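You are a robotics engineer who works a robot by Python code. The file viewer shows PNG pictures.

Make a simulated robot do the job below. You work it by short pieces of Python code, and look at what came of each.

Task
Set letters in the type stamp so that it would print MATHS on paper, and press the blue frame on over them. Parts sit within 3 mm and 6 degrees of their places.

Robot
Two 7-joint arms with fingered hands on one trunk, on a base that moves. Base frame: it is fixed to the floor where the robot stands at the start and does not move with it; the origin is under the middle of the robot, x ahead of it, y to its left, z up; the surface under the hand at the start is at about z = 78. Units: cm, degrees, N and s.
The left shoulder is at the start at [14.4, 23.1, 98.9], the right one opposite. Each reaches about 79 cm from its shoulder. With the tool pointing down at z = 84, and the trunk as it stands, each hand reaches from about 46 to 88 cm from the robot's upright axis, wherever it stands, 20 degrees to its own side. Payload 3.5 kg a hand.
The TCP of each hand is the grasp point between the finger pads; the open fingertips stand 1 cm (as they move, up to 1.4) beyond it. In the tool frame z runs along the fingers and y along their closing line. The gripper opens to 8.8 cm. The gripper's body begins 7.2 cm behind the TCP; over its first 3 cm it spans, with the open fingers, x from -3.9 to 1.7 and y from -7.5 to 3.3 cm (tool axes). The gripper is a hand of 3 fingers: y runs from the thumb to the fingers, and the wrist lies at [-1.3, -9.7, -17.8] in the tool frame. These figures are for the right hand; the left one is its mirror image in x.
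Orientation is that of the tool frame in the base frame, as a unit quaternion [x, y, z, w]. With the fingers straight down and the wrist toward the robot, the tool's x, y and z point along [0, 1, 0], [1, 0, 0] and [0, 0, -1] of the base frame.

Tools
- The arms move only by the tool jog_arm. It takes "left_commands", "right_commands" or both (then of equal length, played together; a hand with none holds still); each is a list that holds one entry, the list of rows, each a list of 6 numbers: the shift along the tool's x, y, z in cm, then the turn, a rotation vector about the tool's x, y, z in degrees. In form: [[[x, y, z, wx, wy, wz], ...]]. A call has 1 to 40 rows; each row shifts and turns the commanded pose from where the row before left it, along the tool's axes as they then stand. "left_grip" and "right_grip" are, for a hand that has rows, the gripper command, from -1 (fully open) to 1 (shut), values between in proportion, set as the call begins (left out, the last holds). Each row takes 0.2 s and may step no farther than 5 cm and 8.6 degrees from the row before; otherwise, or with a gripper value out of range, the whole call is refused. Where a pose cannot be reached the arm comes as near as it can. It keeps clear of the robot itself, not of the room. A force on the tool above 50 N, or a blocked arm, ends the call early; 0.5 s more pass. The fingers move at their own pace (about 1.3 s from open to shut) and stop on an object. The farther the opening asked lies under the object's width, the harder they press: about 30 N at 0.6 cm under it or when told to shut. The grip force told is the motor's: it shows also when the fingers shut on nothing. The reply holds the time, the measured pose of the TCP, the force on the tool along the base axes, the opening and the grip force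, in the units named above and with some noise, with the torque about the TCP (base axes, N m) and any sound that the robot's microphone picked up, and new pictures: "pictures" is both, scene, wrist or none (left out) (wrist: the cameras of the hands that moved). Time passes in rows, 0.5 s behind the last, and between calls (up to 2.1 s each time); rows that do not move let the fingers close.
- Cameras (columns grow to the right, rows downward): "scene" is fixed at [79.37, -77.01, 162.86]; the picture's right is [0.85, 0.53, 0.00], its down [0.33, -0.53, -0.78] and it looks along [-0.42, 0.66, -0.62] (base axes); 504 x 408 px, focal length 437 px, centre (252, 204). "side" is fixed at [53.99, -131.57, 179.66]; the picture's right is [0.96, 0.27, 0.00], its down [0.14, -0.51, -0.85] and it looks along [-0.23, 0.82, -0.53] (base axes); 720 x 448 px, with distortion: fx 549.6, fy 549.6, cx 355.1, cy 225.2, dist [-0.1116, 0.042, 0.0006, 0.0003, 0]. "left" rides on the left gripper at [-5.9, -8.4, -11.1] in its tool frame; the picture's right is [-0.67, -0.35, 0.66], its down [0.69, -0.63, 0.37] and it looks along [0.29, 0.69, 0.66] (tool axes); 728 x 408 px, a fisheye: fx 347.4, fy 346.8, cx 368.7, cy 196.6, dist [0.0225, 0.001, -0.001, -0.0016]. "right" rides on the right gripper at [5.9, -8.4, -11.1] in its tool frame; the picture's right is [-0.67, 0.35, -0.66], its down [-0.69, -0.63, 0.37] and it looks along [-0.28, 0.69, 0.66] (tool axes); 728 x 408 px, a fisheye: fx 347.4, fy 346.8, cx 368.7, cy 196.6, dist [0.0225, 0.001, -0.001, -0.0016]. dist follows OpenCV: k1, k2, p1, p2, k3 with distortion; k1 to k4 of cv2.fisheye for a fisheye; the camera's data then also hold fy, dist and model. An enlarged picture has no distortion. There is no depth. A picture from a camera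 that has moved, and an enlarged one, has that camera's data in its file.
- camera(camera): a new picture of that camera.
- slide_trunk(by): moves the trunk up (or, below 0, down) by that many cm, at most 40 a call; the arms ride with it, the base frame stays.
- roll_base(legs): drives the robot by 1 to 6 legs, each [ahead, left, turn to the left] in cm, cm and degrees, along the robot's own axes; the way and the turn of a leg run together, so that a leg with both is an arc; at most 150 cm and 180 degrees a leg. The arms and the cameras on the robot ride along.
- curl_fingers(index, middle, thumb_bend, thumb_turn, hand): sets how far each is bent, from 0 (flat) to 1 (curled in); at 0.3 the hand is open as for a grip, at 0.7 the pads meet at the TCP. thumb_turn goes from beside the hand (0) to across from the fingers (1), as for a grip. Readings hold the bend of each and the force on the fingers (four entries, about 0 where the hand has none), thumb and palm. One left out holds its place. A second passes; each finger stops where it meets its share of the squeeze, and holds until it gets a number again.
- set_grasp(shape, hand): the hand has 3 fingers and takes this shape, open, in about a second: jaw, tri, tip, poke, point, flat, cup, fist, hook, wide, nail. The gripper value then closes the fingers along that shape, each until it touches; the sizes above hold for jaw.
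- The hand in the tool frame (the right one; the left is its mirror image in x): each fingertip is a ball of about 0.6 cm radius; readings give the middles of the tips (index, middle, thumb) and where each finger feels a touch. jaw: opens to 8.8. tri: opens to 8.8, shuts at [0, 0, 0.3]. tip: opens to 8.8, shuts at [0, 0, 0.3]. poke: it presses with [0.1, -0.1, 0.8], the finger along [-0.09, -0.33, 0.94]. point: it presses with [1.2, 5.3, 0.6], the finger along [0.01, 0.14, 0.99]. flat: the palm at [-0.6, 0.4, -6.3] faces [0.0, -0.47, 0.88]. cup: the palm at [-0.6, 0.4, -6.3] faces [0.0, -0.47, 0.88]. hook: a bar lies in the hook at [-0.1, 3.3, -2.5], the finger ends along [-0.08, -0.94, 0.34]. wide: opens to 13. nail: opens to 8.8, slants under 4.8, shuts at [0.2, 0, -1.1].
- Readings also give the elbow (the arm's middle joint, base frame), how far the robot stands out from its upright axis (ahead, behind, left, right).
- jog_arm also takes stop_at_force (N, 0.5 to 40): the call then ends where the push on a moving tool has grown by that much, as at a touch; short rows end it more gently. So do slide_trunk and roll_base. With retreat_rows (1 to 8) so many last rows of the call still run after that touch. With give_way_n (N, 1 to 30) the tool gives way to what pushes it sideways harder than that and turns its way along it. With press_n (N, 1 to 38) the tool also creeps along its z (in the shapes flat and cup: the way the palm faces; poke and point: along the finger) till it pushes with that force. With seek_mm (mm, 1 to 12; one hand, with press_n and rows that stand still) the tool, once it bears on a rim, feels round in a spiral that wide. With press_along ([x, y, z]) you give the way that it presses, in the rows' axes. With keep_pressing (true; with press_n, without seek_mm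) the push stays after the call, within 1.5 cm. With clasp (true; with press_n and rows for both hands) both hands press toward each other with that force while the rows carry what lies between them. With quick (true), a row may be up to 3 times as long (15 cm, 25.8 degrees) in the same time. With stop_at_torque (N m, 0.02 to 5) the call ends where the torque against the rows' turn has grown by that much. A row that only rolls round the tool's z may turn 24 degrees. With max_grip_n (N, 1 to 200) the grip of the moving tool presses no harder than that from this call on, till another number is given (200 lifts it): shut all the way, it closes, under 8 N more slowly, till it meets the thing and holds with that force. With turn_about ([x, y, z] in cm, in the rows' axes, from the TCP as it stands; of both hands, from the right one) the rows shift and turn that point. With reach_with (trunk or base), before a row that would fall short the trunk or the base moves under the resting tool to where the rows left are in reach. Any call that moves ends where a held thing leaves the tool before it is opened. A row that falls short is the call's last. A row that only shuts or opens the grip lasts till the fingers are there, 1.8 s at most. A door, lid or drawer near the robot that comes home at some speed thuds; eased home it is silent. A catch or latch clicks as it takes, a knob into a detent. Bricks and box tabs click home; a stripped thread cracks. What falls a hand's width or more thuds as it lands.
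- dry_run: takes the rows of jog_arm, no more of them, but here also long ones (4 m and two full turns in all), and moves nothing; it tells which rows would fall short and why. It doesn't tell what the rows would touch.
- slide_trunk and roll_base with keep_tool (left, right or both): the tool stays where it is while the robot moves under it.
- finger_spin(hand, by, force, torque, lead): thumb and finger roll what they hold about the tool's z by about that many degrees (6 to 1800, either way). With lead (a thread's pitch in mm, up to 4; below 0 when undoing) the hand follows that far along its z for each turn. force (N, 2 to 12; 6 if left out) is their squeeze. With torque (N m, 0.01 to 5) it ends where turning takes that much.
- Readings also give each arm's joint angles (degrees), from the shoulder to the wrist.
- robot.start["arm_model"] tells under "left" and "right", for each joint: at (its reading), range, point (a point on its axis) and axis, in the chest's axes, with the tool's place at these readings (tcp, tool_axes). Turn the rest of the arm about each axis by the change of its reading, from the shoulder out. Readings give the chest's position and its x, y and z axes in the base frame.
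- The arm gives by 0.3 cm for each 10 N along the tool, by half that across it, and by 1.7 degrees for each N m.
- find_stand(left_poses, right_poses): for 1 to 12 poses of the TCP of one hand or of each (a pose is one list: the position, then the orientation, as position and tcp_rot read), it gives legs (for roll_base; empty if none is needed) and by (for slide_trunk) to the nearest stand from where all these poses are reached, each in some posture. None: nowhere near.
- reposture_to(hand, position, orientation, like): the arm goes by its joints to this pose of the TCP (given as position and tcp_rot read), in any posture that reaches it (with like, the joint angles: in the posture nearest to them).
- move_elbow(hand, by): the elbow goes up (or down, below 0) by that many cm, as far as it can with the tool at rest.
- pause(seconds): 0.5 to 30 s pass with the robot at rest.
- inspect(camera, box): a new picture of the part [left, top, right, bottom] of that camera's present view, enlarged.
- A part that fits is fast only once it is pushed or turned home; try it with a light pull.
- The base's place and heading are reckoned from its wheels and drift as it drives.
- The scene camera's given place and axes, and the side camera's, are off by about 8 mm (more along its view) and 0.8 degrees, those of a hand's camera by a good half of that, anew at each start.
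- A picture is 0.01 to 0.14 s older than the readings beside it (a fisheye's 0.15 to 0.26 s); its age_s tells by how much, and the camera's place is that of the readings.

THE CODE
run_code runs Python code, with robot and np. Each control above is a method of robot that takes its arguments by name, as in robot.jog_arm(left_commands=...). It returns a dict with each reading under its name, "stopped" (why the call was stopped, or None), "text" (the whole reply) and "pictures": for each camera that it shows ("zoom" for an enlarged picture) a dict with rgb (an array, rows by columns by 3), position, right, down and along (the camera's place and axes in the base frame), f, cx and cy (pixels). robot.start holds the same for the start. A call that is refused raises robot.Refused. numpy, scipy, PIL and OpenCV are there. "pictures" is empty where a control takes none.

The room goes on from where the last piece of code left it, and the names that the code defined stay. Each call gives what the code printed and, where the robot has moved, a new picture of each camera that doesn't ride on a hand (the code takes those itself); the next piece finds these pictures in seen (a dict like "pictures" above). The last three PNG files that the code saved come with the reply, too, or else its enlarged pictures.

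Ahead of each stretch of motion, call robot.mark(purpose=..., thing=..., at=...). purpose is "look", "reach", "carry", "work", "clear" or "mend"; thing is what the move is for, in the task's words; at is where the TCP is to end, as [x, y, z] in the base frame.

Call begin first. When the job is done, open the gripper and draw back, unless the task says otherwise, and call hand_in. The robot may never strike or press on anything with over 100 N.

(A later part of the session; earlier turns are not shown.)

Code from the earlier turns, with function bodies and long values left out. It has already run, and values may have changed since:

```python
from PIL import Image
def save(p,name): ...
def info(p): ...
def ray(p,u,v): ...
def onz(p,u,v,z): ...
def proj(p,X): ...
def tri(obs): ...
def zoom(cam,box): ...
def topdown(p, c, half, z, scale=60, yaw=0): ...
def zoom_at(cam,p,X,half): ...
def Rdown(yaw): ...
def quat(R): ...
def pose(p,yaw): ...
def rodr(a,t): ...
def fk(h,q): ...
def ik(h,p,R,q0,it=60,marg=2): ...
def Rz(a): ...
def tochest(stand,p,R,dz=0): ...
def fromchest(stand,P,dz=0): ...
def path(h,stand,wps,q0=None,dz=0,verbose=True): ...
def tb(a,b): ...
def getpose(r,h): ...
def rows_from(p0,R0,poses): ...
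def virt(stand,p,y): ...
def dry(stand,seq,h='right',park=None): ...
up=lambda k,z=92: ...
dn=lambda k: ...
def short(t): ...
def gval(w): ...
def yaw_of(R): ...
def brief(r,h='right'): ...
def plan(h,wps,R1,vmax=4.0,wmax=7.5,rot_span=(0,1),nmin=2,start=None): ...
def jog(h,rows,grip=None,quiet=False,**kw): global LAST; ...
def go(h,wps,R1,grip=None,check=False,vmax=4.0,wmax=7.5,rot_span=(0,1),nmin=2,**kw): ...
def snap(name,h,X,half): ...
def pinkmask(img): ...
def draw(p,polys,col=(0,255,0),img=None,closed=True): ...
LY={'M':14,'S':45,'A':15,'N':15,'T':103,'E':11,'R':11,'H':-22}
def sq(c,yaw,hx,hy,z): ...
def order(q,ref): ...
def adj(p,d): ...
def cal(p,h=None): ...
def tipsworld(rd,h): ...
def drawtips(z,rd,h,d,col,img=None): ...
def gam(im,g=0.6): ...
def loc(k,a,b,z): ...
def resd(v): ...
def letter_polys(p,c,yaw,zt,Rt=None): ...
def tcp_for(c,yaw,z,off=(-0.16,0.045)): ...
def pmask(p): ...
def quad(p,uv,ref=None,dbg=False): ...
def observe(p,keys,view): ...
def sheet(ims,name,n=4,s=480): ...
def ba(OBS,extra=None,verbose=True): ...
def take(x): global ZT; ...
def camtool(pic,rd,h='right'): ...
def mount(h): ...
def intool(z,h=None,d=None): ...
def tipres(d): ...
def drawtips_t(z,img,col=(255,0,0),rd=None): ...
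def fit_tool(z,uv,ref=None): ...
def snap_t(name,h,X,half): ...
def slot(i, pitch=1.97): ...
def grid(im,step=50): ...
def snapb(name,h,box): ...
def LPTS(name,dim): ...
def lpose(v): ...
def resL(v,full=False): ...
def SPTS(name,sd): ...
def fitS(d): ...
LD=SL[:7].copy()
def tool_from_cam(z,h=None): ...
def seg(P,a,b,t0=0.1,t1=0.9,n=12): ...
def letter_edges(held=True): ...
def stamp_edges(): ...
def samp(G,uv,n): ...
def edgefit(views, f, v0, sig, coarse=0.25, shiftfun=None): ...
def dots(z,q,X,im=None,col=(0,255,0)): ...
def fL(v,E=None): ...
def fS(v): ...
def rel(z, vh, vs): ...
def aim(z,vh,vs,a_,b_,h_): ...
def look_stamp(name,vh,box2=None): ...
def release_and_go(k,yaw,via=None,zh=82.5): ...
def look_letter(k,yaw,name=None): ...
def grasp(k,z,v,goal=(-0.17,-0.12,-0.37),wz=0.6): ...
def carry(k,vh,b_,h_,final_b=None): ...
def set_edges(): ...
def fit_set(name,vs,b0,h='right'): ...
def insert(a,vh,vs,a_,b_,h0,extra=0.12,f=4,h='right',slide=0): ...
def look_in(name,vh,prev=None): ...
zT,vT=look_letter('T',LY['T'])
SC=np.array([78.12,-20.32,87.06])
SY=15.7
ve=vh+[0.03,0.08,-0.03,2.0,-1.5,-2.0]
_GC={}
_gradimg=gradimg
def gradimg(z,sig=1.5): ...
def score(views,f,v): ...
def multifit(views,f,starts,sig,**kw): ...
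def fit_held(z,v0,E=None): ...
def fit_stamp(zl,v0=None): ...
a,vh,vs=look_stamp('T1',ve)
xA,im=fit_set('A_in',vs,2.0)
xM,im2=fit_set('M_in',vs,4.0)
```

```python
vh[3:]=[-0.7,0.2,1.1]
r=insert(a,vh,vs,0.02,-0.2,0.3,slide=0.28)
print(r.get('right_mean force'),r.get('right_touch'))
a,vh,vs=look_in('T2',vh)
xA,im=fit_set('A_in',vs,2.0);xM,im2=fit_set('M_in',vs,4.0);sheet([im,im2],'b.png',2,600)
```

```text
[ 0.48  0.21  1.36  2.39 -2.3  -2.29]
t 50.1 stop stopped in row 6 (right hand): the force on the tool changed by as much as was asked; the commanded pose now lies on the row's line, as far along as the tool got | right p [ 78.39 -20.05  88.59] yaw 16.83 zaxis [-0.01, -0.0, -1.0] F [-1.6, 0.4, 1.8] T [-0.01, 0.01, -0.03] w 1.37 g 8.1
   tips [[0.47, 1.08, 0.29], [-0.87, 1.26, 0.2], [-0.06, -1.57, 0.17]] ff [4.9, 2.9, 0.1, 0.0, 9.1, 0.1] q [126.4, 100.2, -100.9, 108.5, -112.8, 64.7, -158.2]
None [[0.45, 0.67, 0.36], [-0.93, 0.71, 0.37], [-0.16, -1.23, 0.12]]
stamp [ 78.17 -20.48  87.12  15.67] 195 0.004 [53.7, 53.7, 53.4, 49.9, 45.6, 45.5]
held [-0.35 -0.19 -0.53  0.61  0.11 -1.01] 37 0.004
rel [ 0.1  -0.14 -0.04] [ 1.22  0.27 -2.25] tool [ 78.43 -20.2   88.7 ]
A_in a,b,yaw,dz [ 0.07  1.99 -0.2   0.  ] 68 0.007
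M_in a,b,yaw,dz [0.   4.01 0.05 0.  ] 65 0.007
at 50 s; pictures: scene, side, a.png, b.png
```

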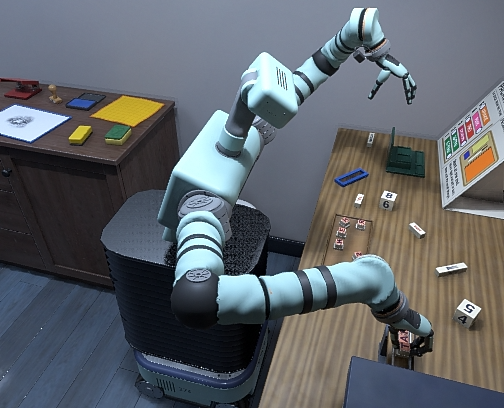

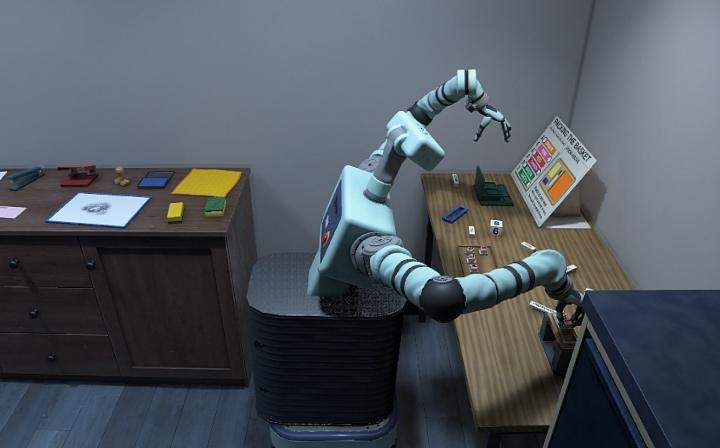

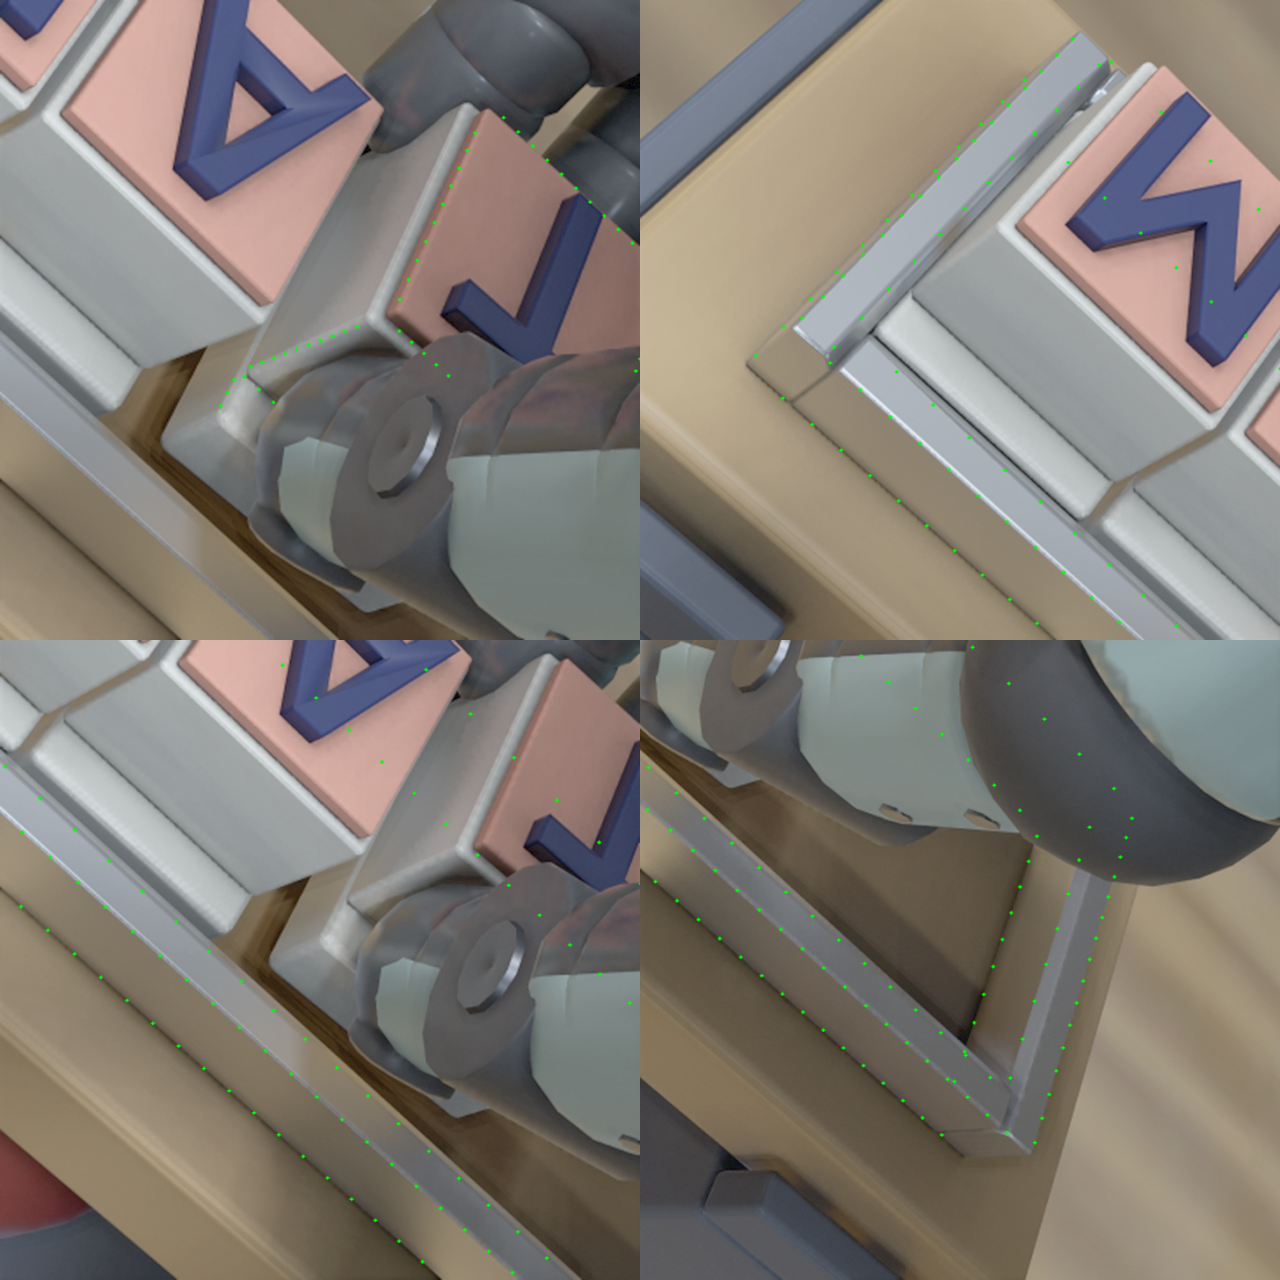

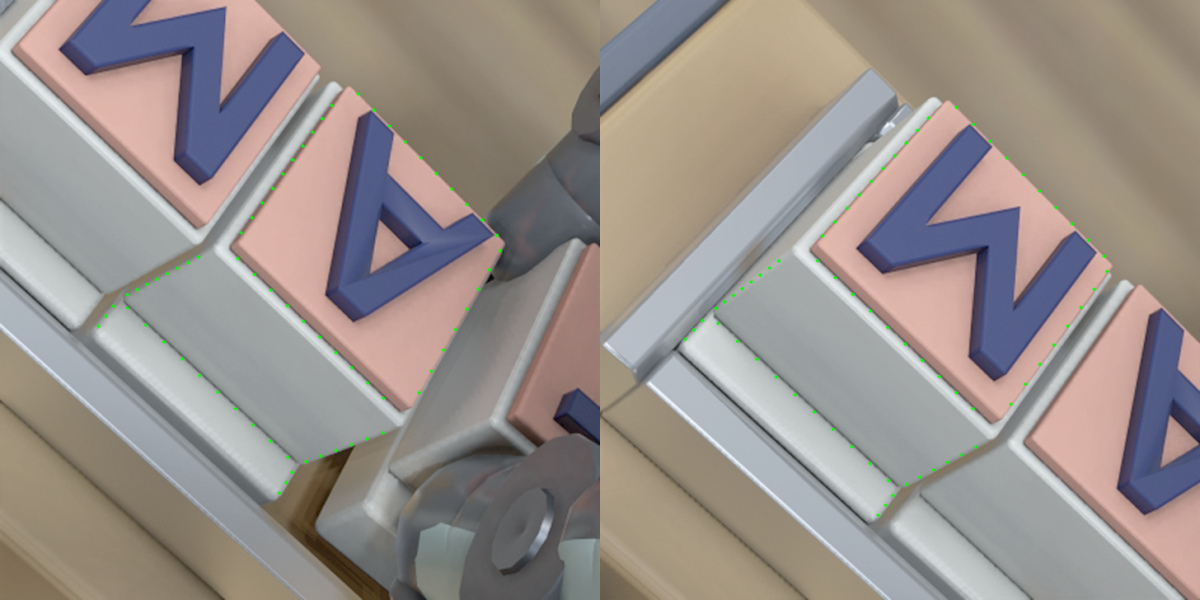

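```python
a=snapb('T2L','right',[315,215,405,305])
P=lambda k:LPTS(k,LD);Q=lambda k:np.array(LPTS(k,LD))+[0,0,LD[3]*.6]
E=seg(P,'tln','jln',.1,.9,10)+seg(P,'plf','prf',.05,.95,12)+seg(P,'prf','prn',.05,.45,8)+seg(P,'jln','jrn',.03,.12,3)+seg(Q,'pln','plf',.1,.9,10)+seg(Q,'pln','prn',.05,.2,3)+seg(P,'fln','bln',.15,.85,6)+seg(P,'bln','brn',.05,.4,8)+seg(P,'bln','blf',.03,.25,6)+seg(P,'tlf','jlf',.1,.6,6)
LEM=(np.array([e[0] for e in E]),np.array([e[1] for e in E]))
vh=fit_held(a,[-0.31,-0.25,-0.51,-0.5,0.2,1.0],LEM);print(rel(a,vh,vs))
Image.fromarray(dots(a,intool(a),fL(vh,LEM)[0])).save('a.png')
```

```text
held [-0.3  -0.19 -0.54  1.14 -3.31  0.46] 66 0.004 [17.8, 17.7, 17.7, 17.7, 17.6, 17.5] 2nd [-0.3  -0.19 -0.53  1.11 -3.26  0.4 ]
(array([ 0.09, -0.22, -0.03]), array([ 1.71, -3.16, -0.8 ]))
at 50 s; pictures: a.png
```

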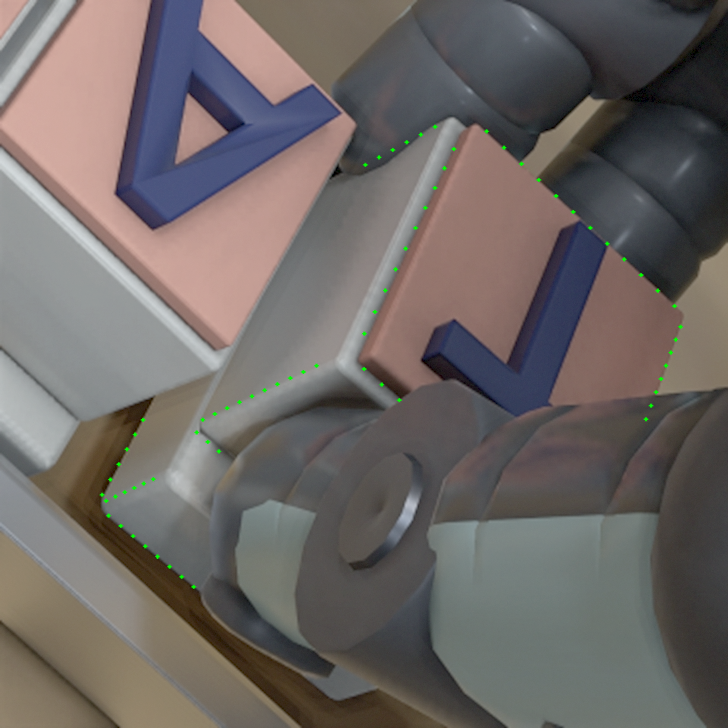

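```python
robot.mark(purpose='carry',thing='letter T',at=[78.3,-19.9,87.9])
r=insert(a,vh,vs,-0.05,-0.18,0.03,slide=0.24,f=6)
print(r.get('right_mean force'),r.get('right_touch'))
E=seg(P,'tln','jln',.1,.9,10)+seg(P,'plf','prf',.05,.95,12)+seg(P,'prf','prn',.05,.45,8)+seg(P,'jln','jrn',.03,.12,3)+seg(Q,'pln','plf',.1,.9,10)+seg(Q,'pln','prn',.05,.2,3)+seg(P,'fln','jln',.2,.8,3)
LEI=(np.array([e[0] for e in E]),np.array([e[1] for e in E]))
def look_in(name,vh,E=LEI,bs=(4.3,0,-4.3)):
    a=snapb(name+'L','right',[313,215,403,305])
    full=robot.camera(camera='right')['pictures']['right'];fc=cal(full,'right');zl=[]
    for i,bb in enumerate(bs):
        u,v=proj(fc,SC+Rz(SY)@[-.5,bb,-.3])[0];u=np.clip(u,48,680);v=np.clip(v,48,360)
        zl.append(snapb(name+'e%d'%i,'right',[u-48,v-48,u+48,v+48]))
    vs=fit_stamp(zl);v=fit_held(a,vh,E)
    sheet([dots(a,intool(a),fL(v,E)[0])]+[dots(z,cal(z),fS(vs)[0]) for z in zl],'a.png',2,640)
    print('rel',*rel(a,v,vs),'tool',tool_from_cam(a)[0])
    return a,v,vs
a,vh,vs=look_in('T3',vh)
xA,im=fit_set('A_in',vs,2.0);xM,im2=fit_set('M_in',vs,4.0);sheet([im,im2],'b.png',2,600)
```

```text
[ 0.14 -0.2   0.85 -1.78  3.13  0.76]
t 52.4 stop stopped in row 9 (right hand): the force on the tool changed by as much as was asked; the commanded pose now lies on the row's line, as far along as the tool got | right p [ 78.32 -20.01  87.98] yaw 15.78 zaxis [-0.001, 0.056, -0.998] F [-3.6, -0.9, 2.0] T [0.02, 0.06, -0.01] w 1.2 g 8.6
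   tips [[0.47, 1.08, 0.29], [-0.95, 1.06, 0.36], [-0.03, -1.62, 0.3]] ff [4.3, 2.4, 0.1, 0.0, 11.2, 0.0] q [124.6, 101.5, -100.6, 109.4, -111.8, 60.6, -154.9]
[-2.74, -1.87, 5.02] [[0.49, 0.72, 0.33], [-0.92, 0.71, 0.31], [-0.01, -1.32, 0.4]]
stamp [ 78.07 -20.41  86.92  15.61] 183 0.005 [51.7, 48.8, 47.7, 44.9, 44.8, 42.1]
held [-0.3  -0.22 -0.49  1.07 -2.58  1.44] 42 0.004 [12.2, 12.2, 12.2, 12.2, 12.2, 12.2] 2nd [-0.3  -0.23 -0.5   1.2  -2.58  1.46]
rel [ 0.02 -0.04 -0.67] [0.33 0.56 1.14] tool [ 78.25 -20.08  87.93]
A_in a,b,yaw,dz [ 0.08  1.99 -0.01  0.  ] 68 0.005
M_in a,b,yaw,dz [ 0.01  4.01 -0.06  0.  ] 67 0.008
at 52 s; pictures: scene, side, a.png, b.png
```

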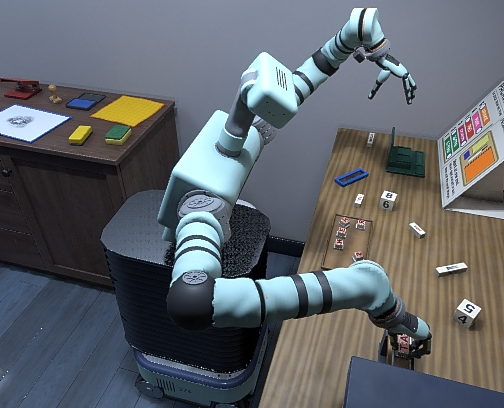

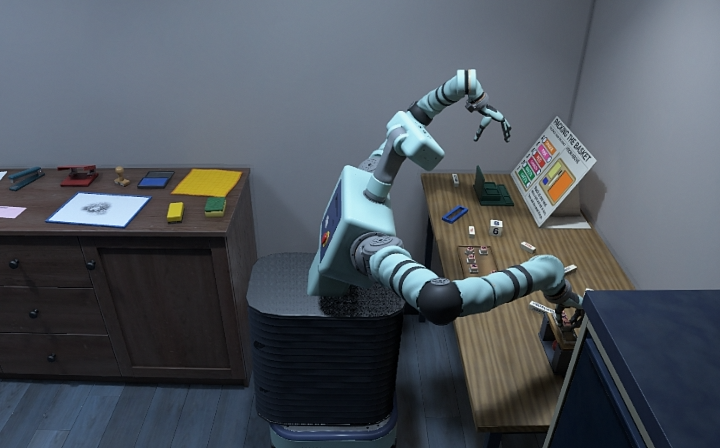

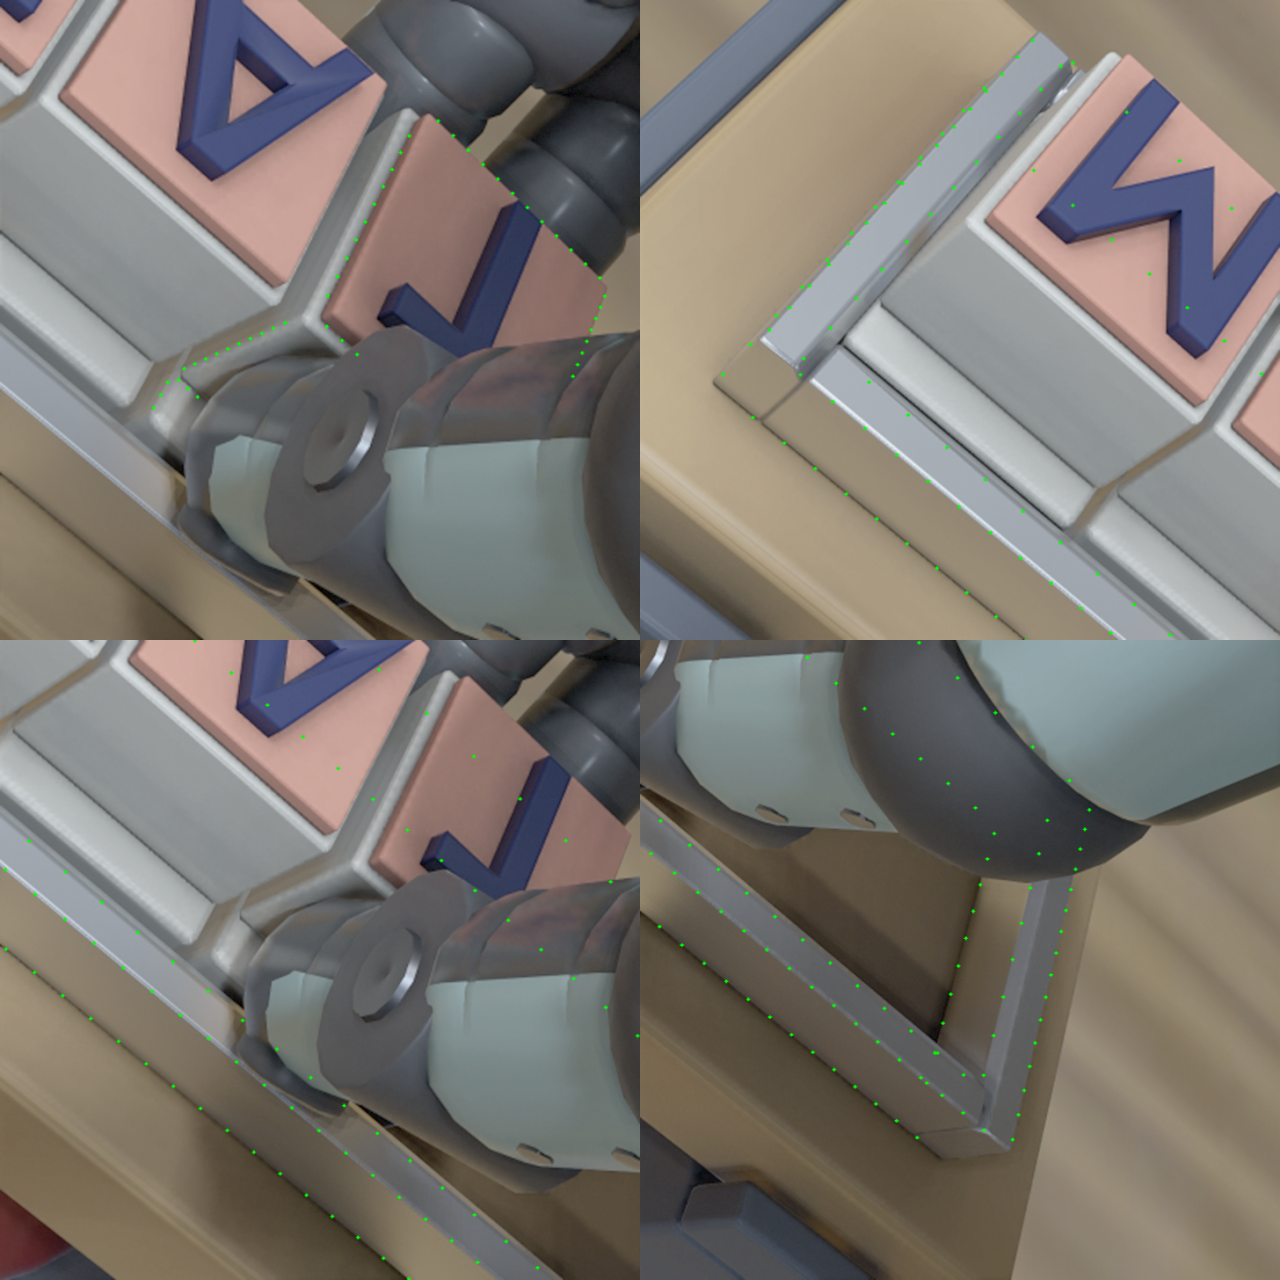

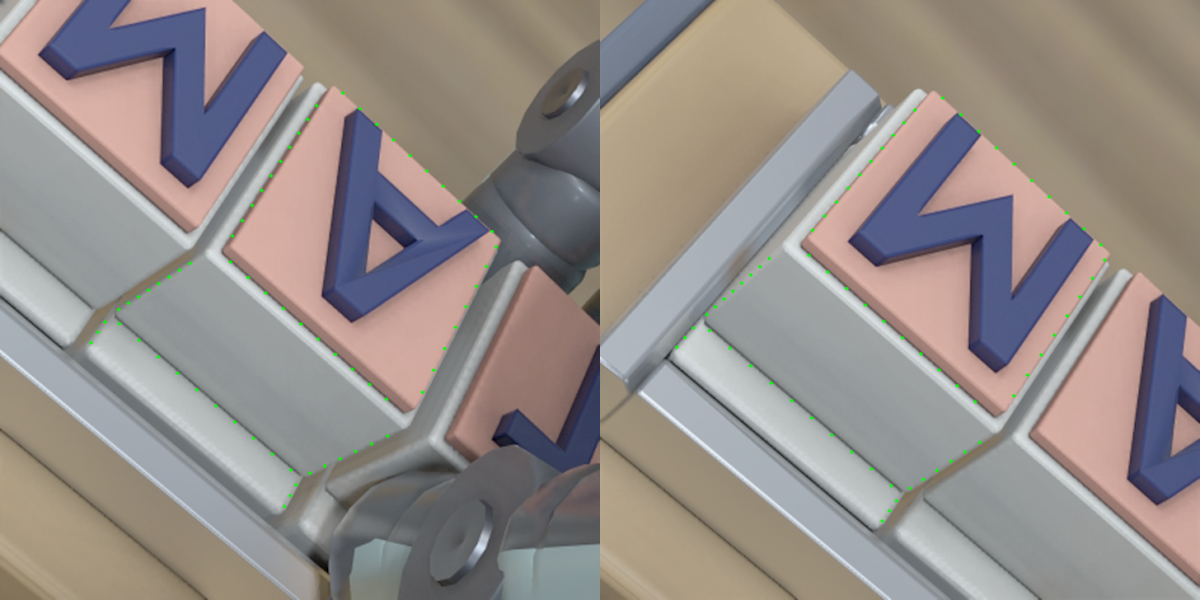

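```python
r=release_and_go('H',LY['H'],zh=82.6)
zH,vH=look_letter('H',LY['H'])
save(zoom('scene',[375,315,425,365]),'b.png')
```

```text
t 59.0 stop None | right p [51.79 17.96 82.61] yaw -22.02 zaxis [-0.002, -0.001, -1.0] F [0.1, -0.5, -0.1] T [0.01, 0.01, -0.04] w 3.81 g 0.1
   tips [[0.45, 2.47, 0.27], [-1.03, 2.46, 0.27], [0.02, -2.58, 0.36]] ff [0.0, 0.1, 0.0, 0.0, 0.1, 0.1] q [137.8, 17.4, -93.7, 100.6, -129.7, 120.0, -74.1]
pred [-0.08 -0.07  1.95 -0.1   0.09  0.02] fit [ 0.19 -0.28  1.79 -0.18 -0.29  0.06] 78 0.005 world [51.51 18.23 80.79] -21.87212077067986
at 59 s; pictures: scene, side, a.png, b.png
```

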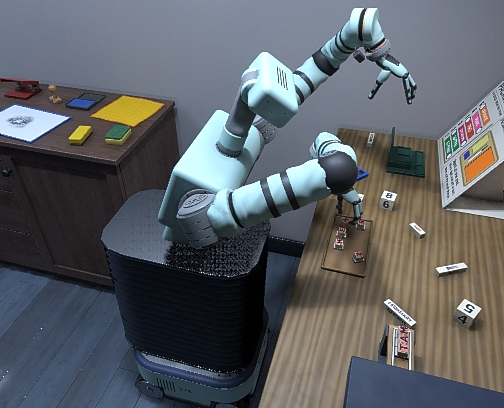

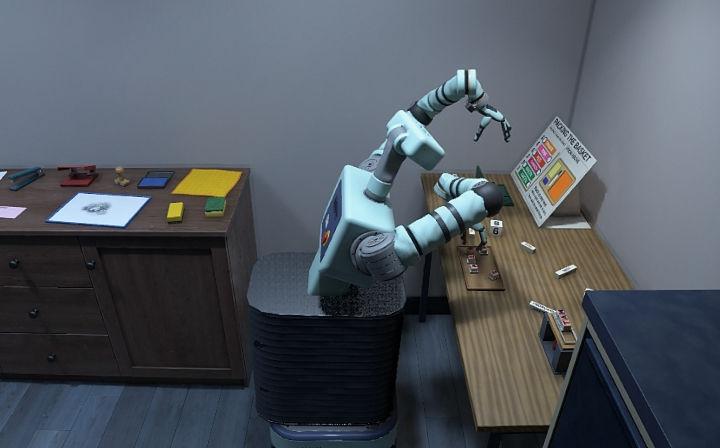

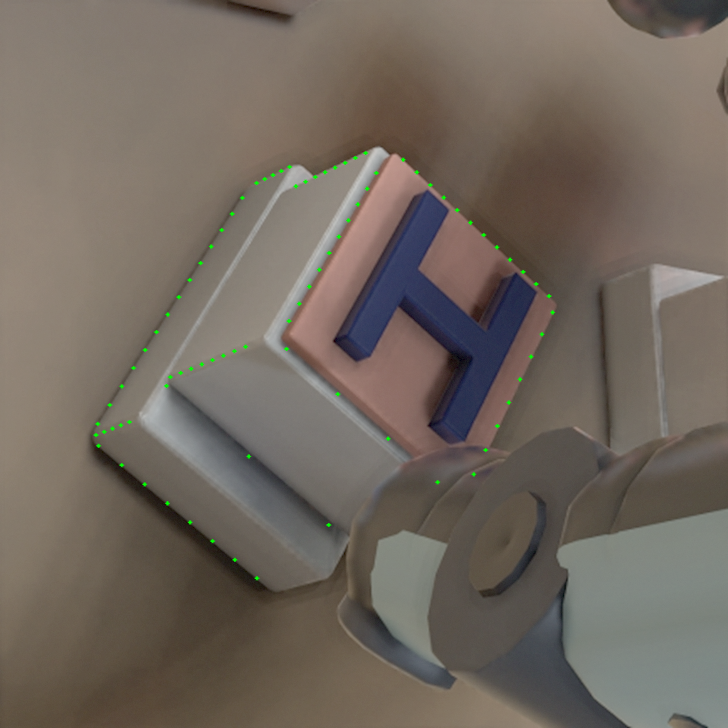

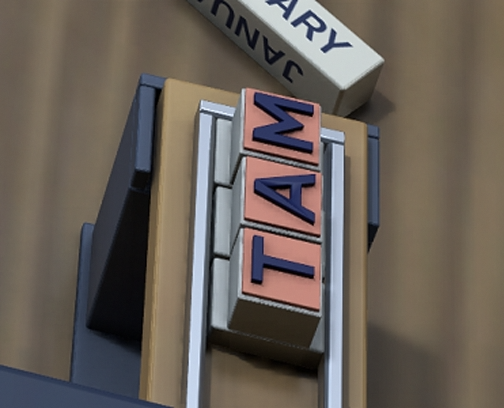

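```python
vh=grasp('H',zH,vH,goal=(-0.2,-0.2,-0.37),wz=0.9)
```

```text
[ 0.32  0.01  2.31 -0.1   0.09  0.06]
t 62.0 stop None | right p [51.73 18.29 80.2 ] yaw -22.02 zaxis [-0.002, -0.004, -1.0] F [0.2, 0.4, -0.7] T [-0.04, 0.01, 0.03] w 1.53 g 8.6
   tips [[0.49, 1.31, 0.3], [-0.87, 1.26, 0.35], [0.05, -1.42, 0.23]] ff [5.4, 3.3, 0.1, 0.0, 8.1, 0.1] q [135.5, 15.4, -95.2, 99.7, -131.0, 118.4, -71.9]
[[0.48, 0.83, 0.35], [-0.91, 0.9, 0.41], [0.06, -1.01, 0.23]]
held [ 0.01 -0.12 -0.56 -0.23 -0.8  -0.24] 82 0.006 [22.4, 22.4, 22.4, 22.4, 22.4, 22.4] 2nd [ 0.01 -0.12 -0.56 -0.17 -0.8  -0.18]
at 62 s; pictures: scene, side, a.png
```

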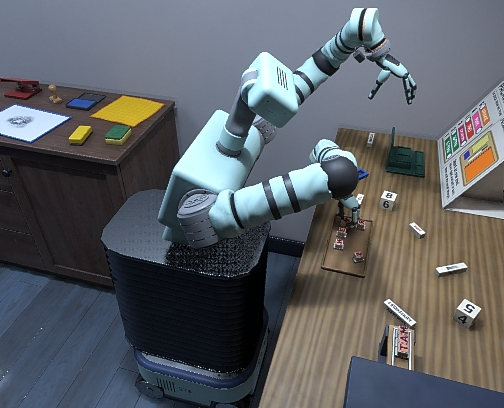

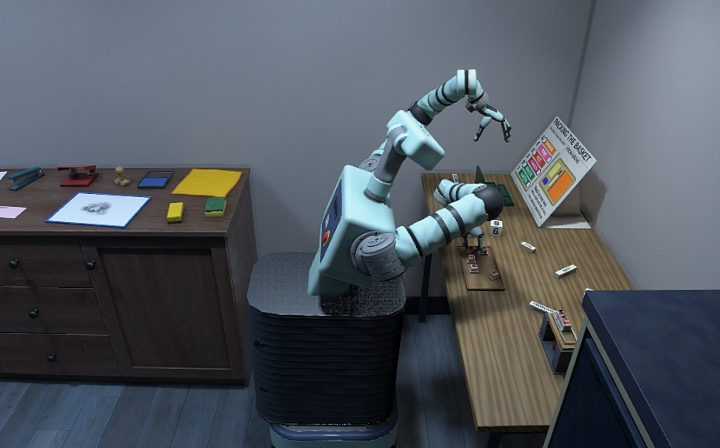

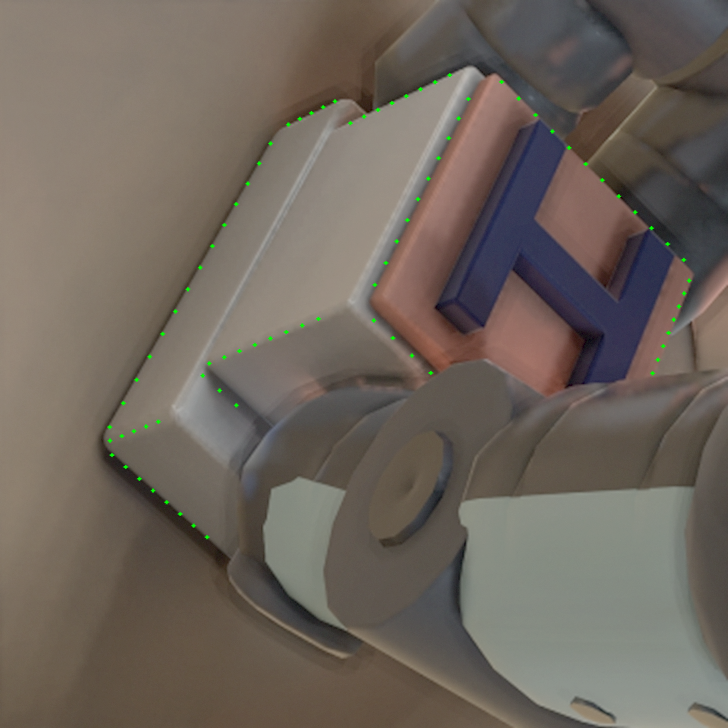

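```python
SC=np.array([78.07,-20.37,87.06]);SY=15.6
ve=vh+[0.0,0.03,0.0,1.0,-1.5,-1.0]
r=carry('H',ve,-2.42,0.6,-1.9)
a,vh,vs=look_stamp('H1',ve)
xT,im=fit_set('T_in',vs,-0.03);xA,im2=fit_set('A_in',vs,2.0);sheet([im,im2],'b.png',2,600)
```

```text
26 [1.08 1.43 1.76 2.09 2.4  2.65 2.92 3.13 3.29 3.41 3.49 3.51 3.49 3.41 3.29 3.13 2.92 2.68 2.4  2.1  1.67 1.42 1.08 0.   0.   0.  ]
t 68.2 stop None | right p [ 78.93 -22.49  89.3 ] yaw 14.79 zaxis [0.004, 0.045, -0.999] F [0.7, 0.0, -0.2] T [0.03, -0.02, -0.01] w 1.37 g 8.5
   tips [[0.43, 1.23, 0.32], [-0.98, 1.37, 0.29], [-0.1, -1.48, 0.28]] ff [5.5, 3.5, 0.1, 0.0, 8.9, 0.1] q [122.8, 103.7, -97.2, 107.1, -110.1, 62.8, -160.1]
held [-0.01 -0.08 -0.57  0.71 -0.71 -0.15] 83 0.004 [21.9, 21.9, 21.9, 21.9, 21.9, 21.9] 2nd [-0.01 -0.08 -0.58  0.72 -0.72 -0.13]
stamp [ 77.95 -20.39  87.04  15.7 ] 166 0.003 [47.6, 47.6, 47.6, 44.6, 43.2, 41.9]
rel [ 0.21 -2.26  0.58] [-0.23  1.82  0.69] tool [ 78.85 -22.52  89.21]
T_in a,b,yaw,dz [ 0.08 -0.05 -0.24  0.  ] 67 0.006
A_in a,b,yaw,dz [0.08 2.   0.22 0.  ] 64 0.005
at 68 s; pictures: scene, side, a.png, b.png
```

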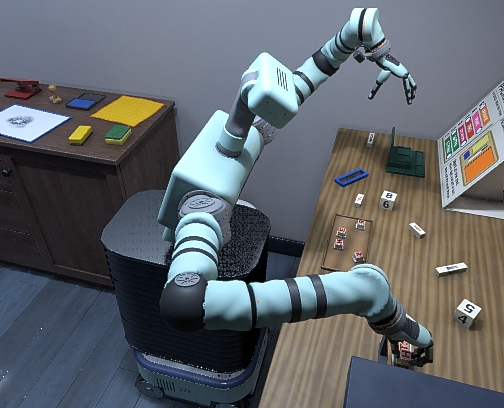

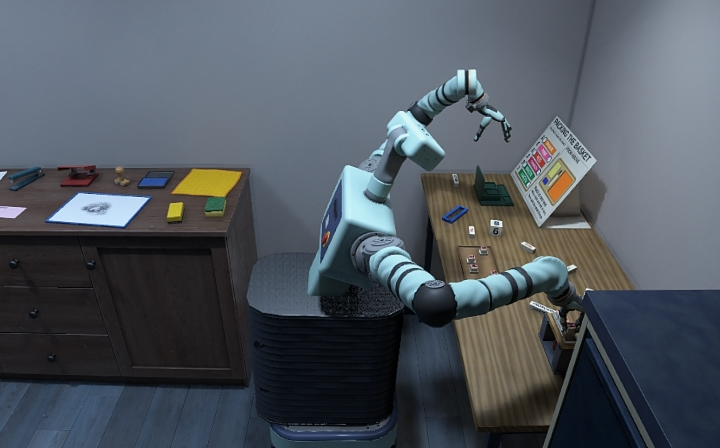

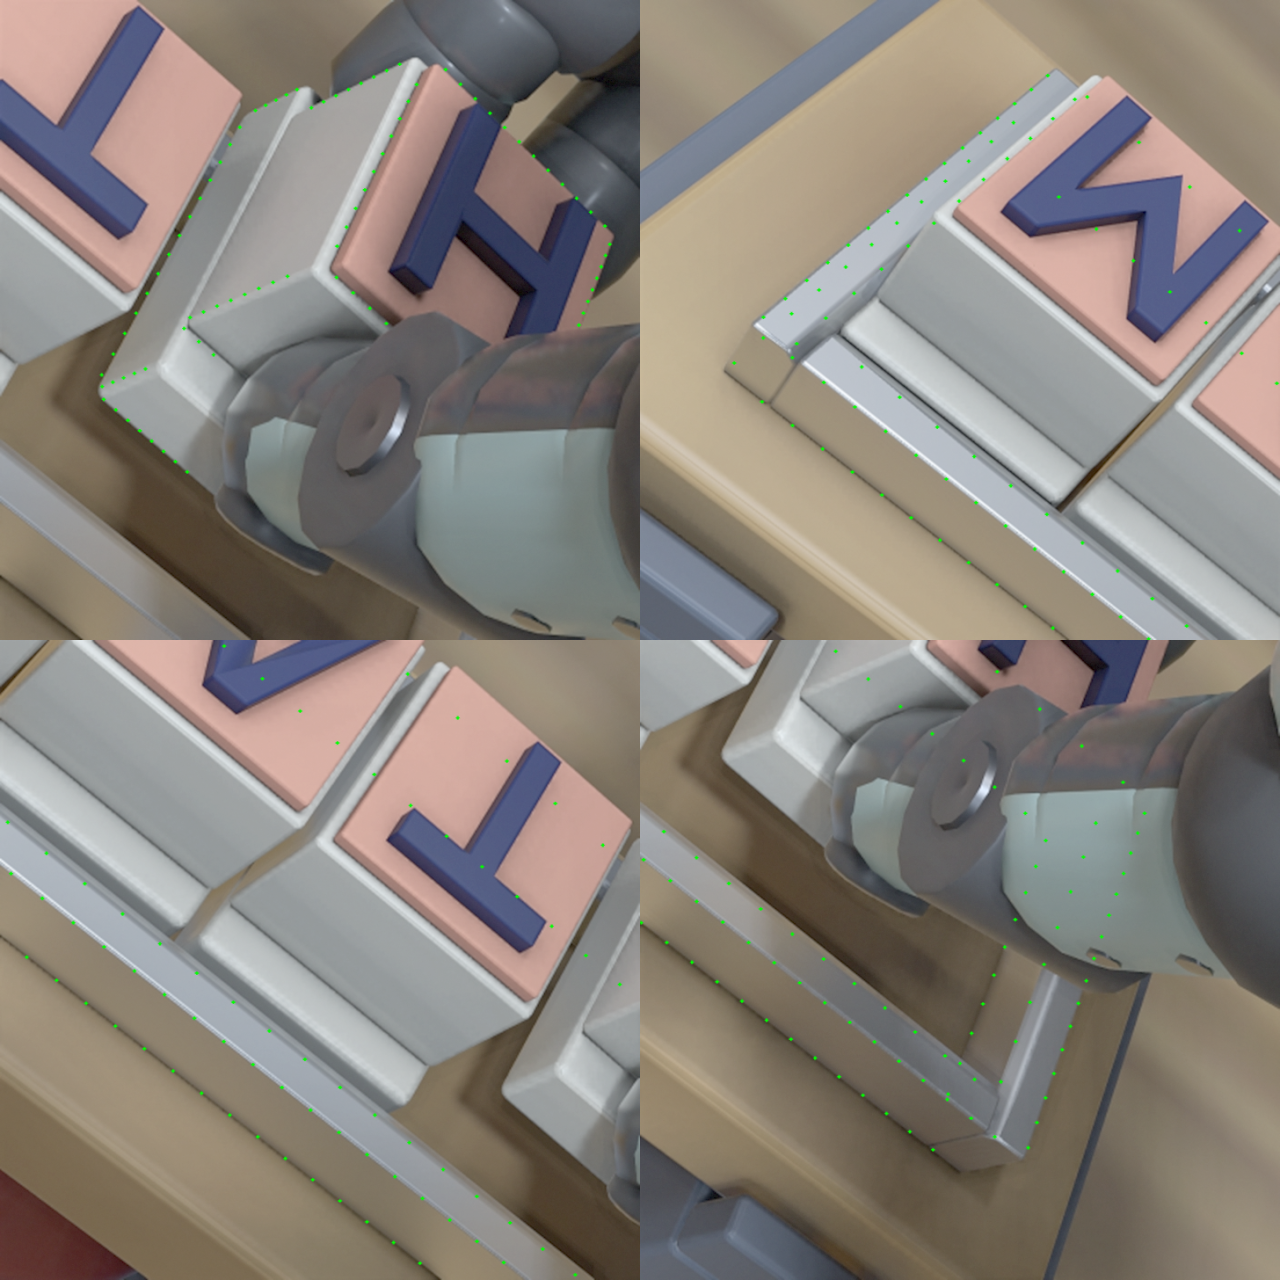

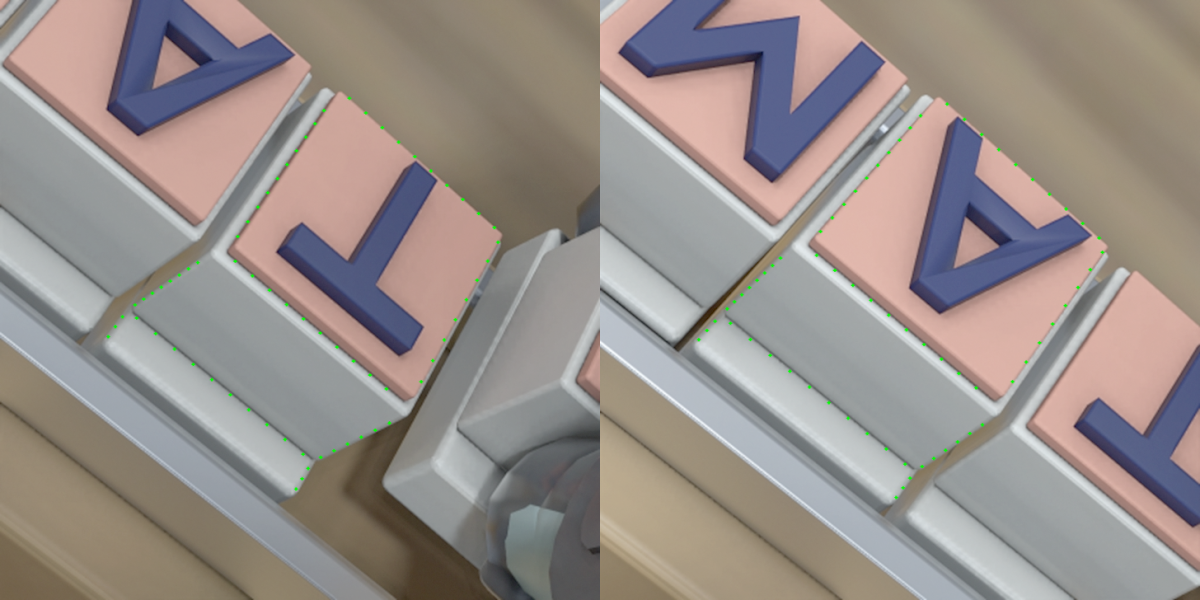

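```python
r=insert(a,vh,vs,-0.05,-2.08,0.3,slide=0.26,f=6,extra=0.05)
print(r.get('right_mean force'),r.get('right_touch'))
a,vh,vs=look_in('H2',vh)
xT,im=fit_set('T_in',vs,0.03);xA,im2=fit_set('A_in',vs,2.0);sheet([im,im2],'b.png',2,600)
```

```text
[ 0.46 -0.27  1.41  0.23 -1.81 -0.71]
t 70.1 stop None | right p [ 78.5  -22.06  88.01] yaw 15.37 zaxis [0.007, 0.01, -1.0] F [-0.2, -1.0, 4.5] T [-0.03, 0.07, -0.01] w 1.36 g 9.1
   tips [[0.43, 1.23, 0.32], [-1.01, 1.19, 0.32], [-0.01, -1.4, 0.25]] ff [5.9, 3.8, 0.0, 0.1, 13.7, 0.1] q [121.6, 103.1, -97.5, 108.8, -113.2, 62.6, -158.0]
[0.33, -0.36, 2.98] [[0.53, 0.83, 0.29], [-1.01, 0.9, 0.25], [0.1, -1.17, 0.49]]
stamp [ 78.22 -20.48  87.05  15.32] 164 0.003 [47.7, 47.7, 47.7, 45.1, 39.1, 39.1]
held [ 0.01 -0.08 -0.58  0.51 -0.61  1.28] 49 0.005 [13.5, 13.5, 13.5, 13.5, 13.5, 13.5] 2nd [ 0.01 -0.08 -0.58  0.53 -0.63  1.3 ]
rel [-0.07 -1.78 -0.58] [-0.05 -0.04  1.23] tool [ 78.71 -22.2   88.05]
T_in a,b,yaw,dz [ 0.07  0.11 -0.33  0.  ] 68 0.005
A_in a,b,yaw,dz [0.08 2.07 0.17 0.  ] 61 0.004
at 70 s; pictures: scene, side, a.png, b.png
```

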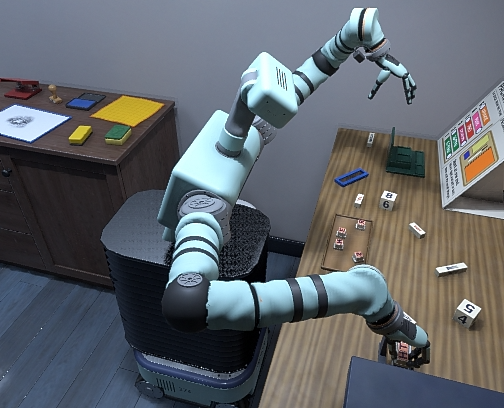

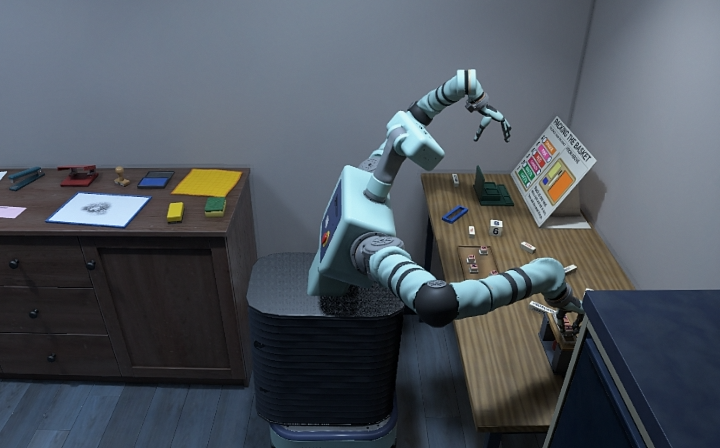

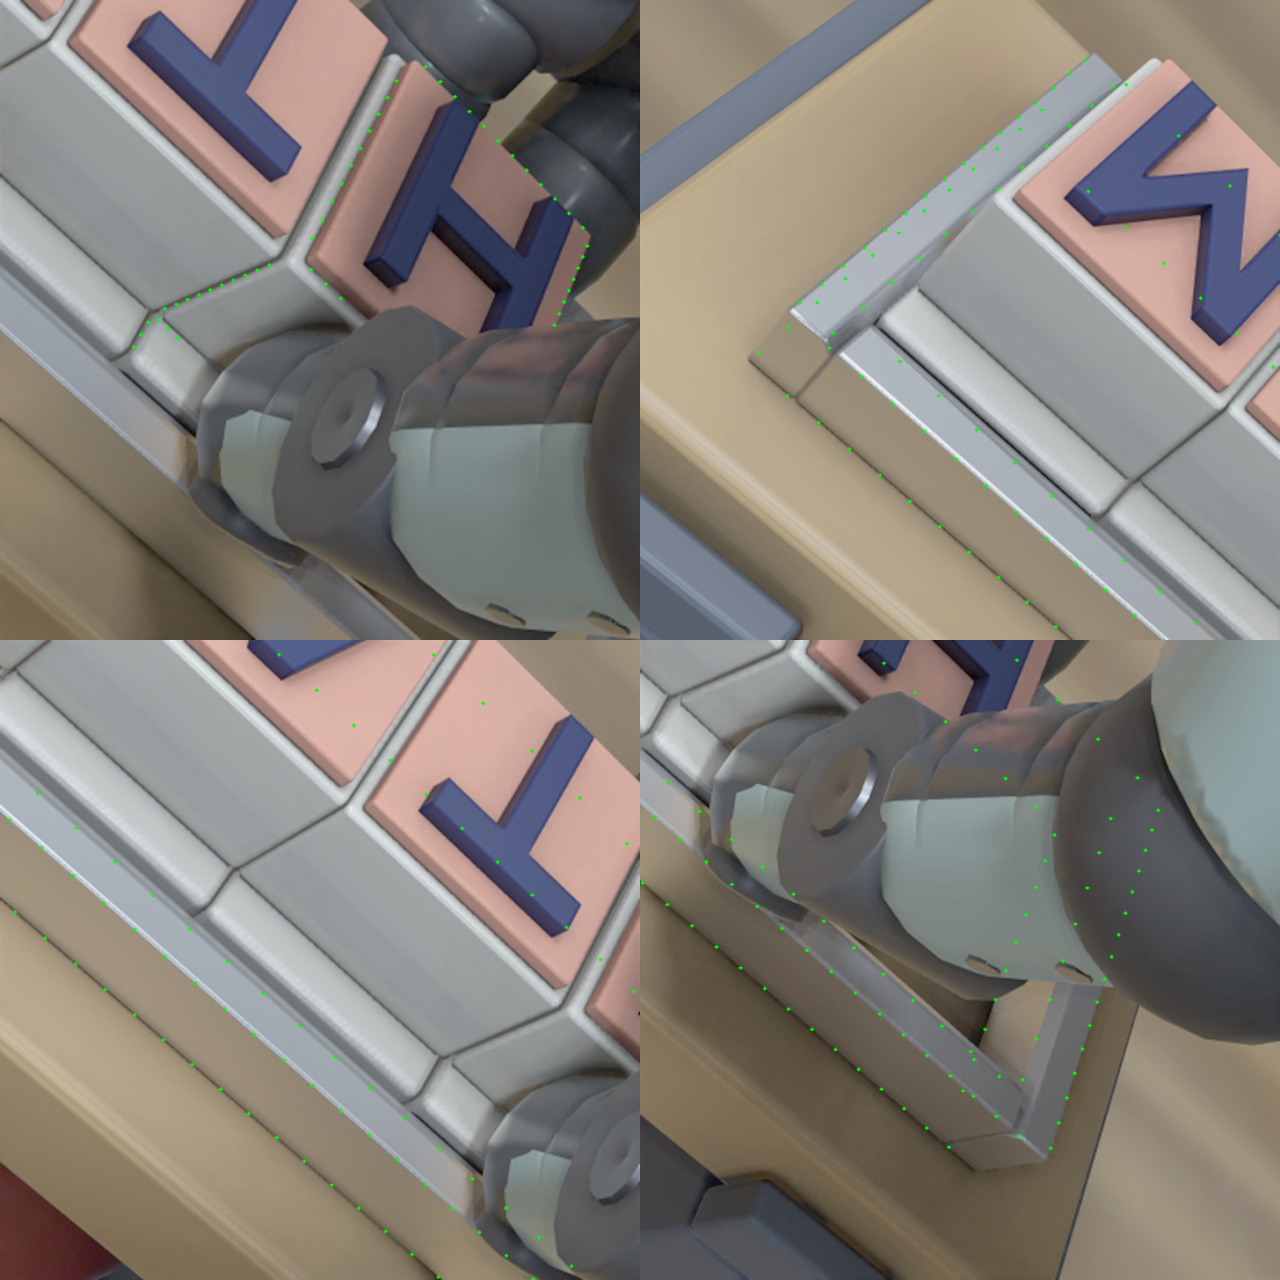

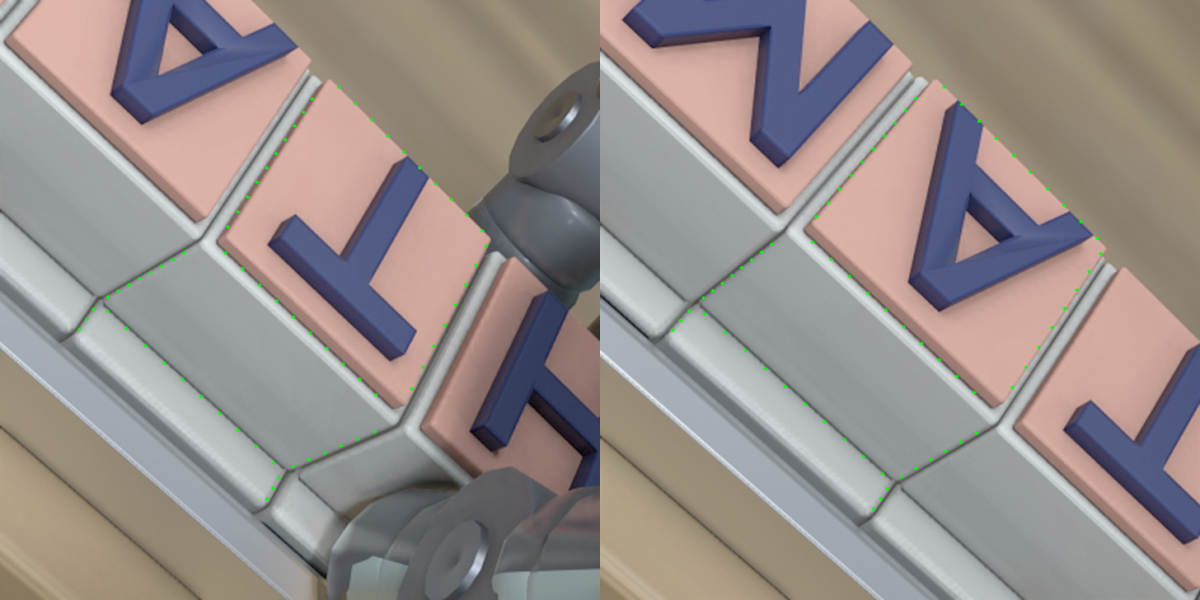

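```python
r=release_and_go('S',LY['S'],zh=82.6)
zS,vS=look_letter('S',LY['S'])
save(zoom('scene',[375,320,425,370]),'b.png')
```

```text
t 76.8 stop None | right p [60.    6.9  82.56] yaw 44.61 zaxis [0.004, -0.002, -1.0] F [0.8, 0.6, 0.6] T [0.04, 0.0, 0.02] w 3.51 g 0.1
   tips [[0.48, 2.47, 0.41], [-1.0, 2.46, 0.4], [-0.04, -2.55, 0.28]] ff [0.0, 0.1, 0.0, 0.1, 0.1, 0.2] q [123.3, 63.9, -92.5, 131.3, -137.3, 71.3, -121.3]
pred [0.15 0.04 1.93 0.06 0.22 0.05] fit [0.24 0.01 1.73 0.09 0.26 0.23] 83 0.005 world [59.71  6.96 80.83] 44.478209270247326
at 77 s; pictures: scene, side, a.png, b.png
```

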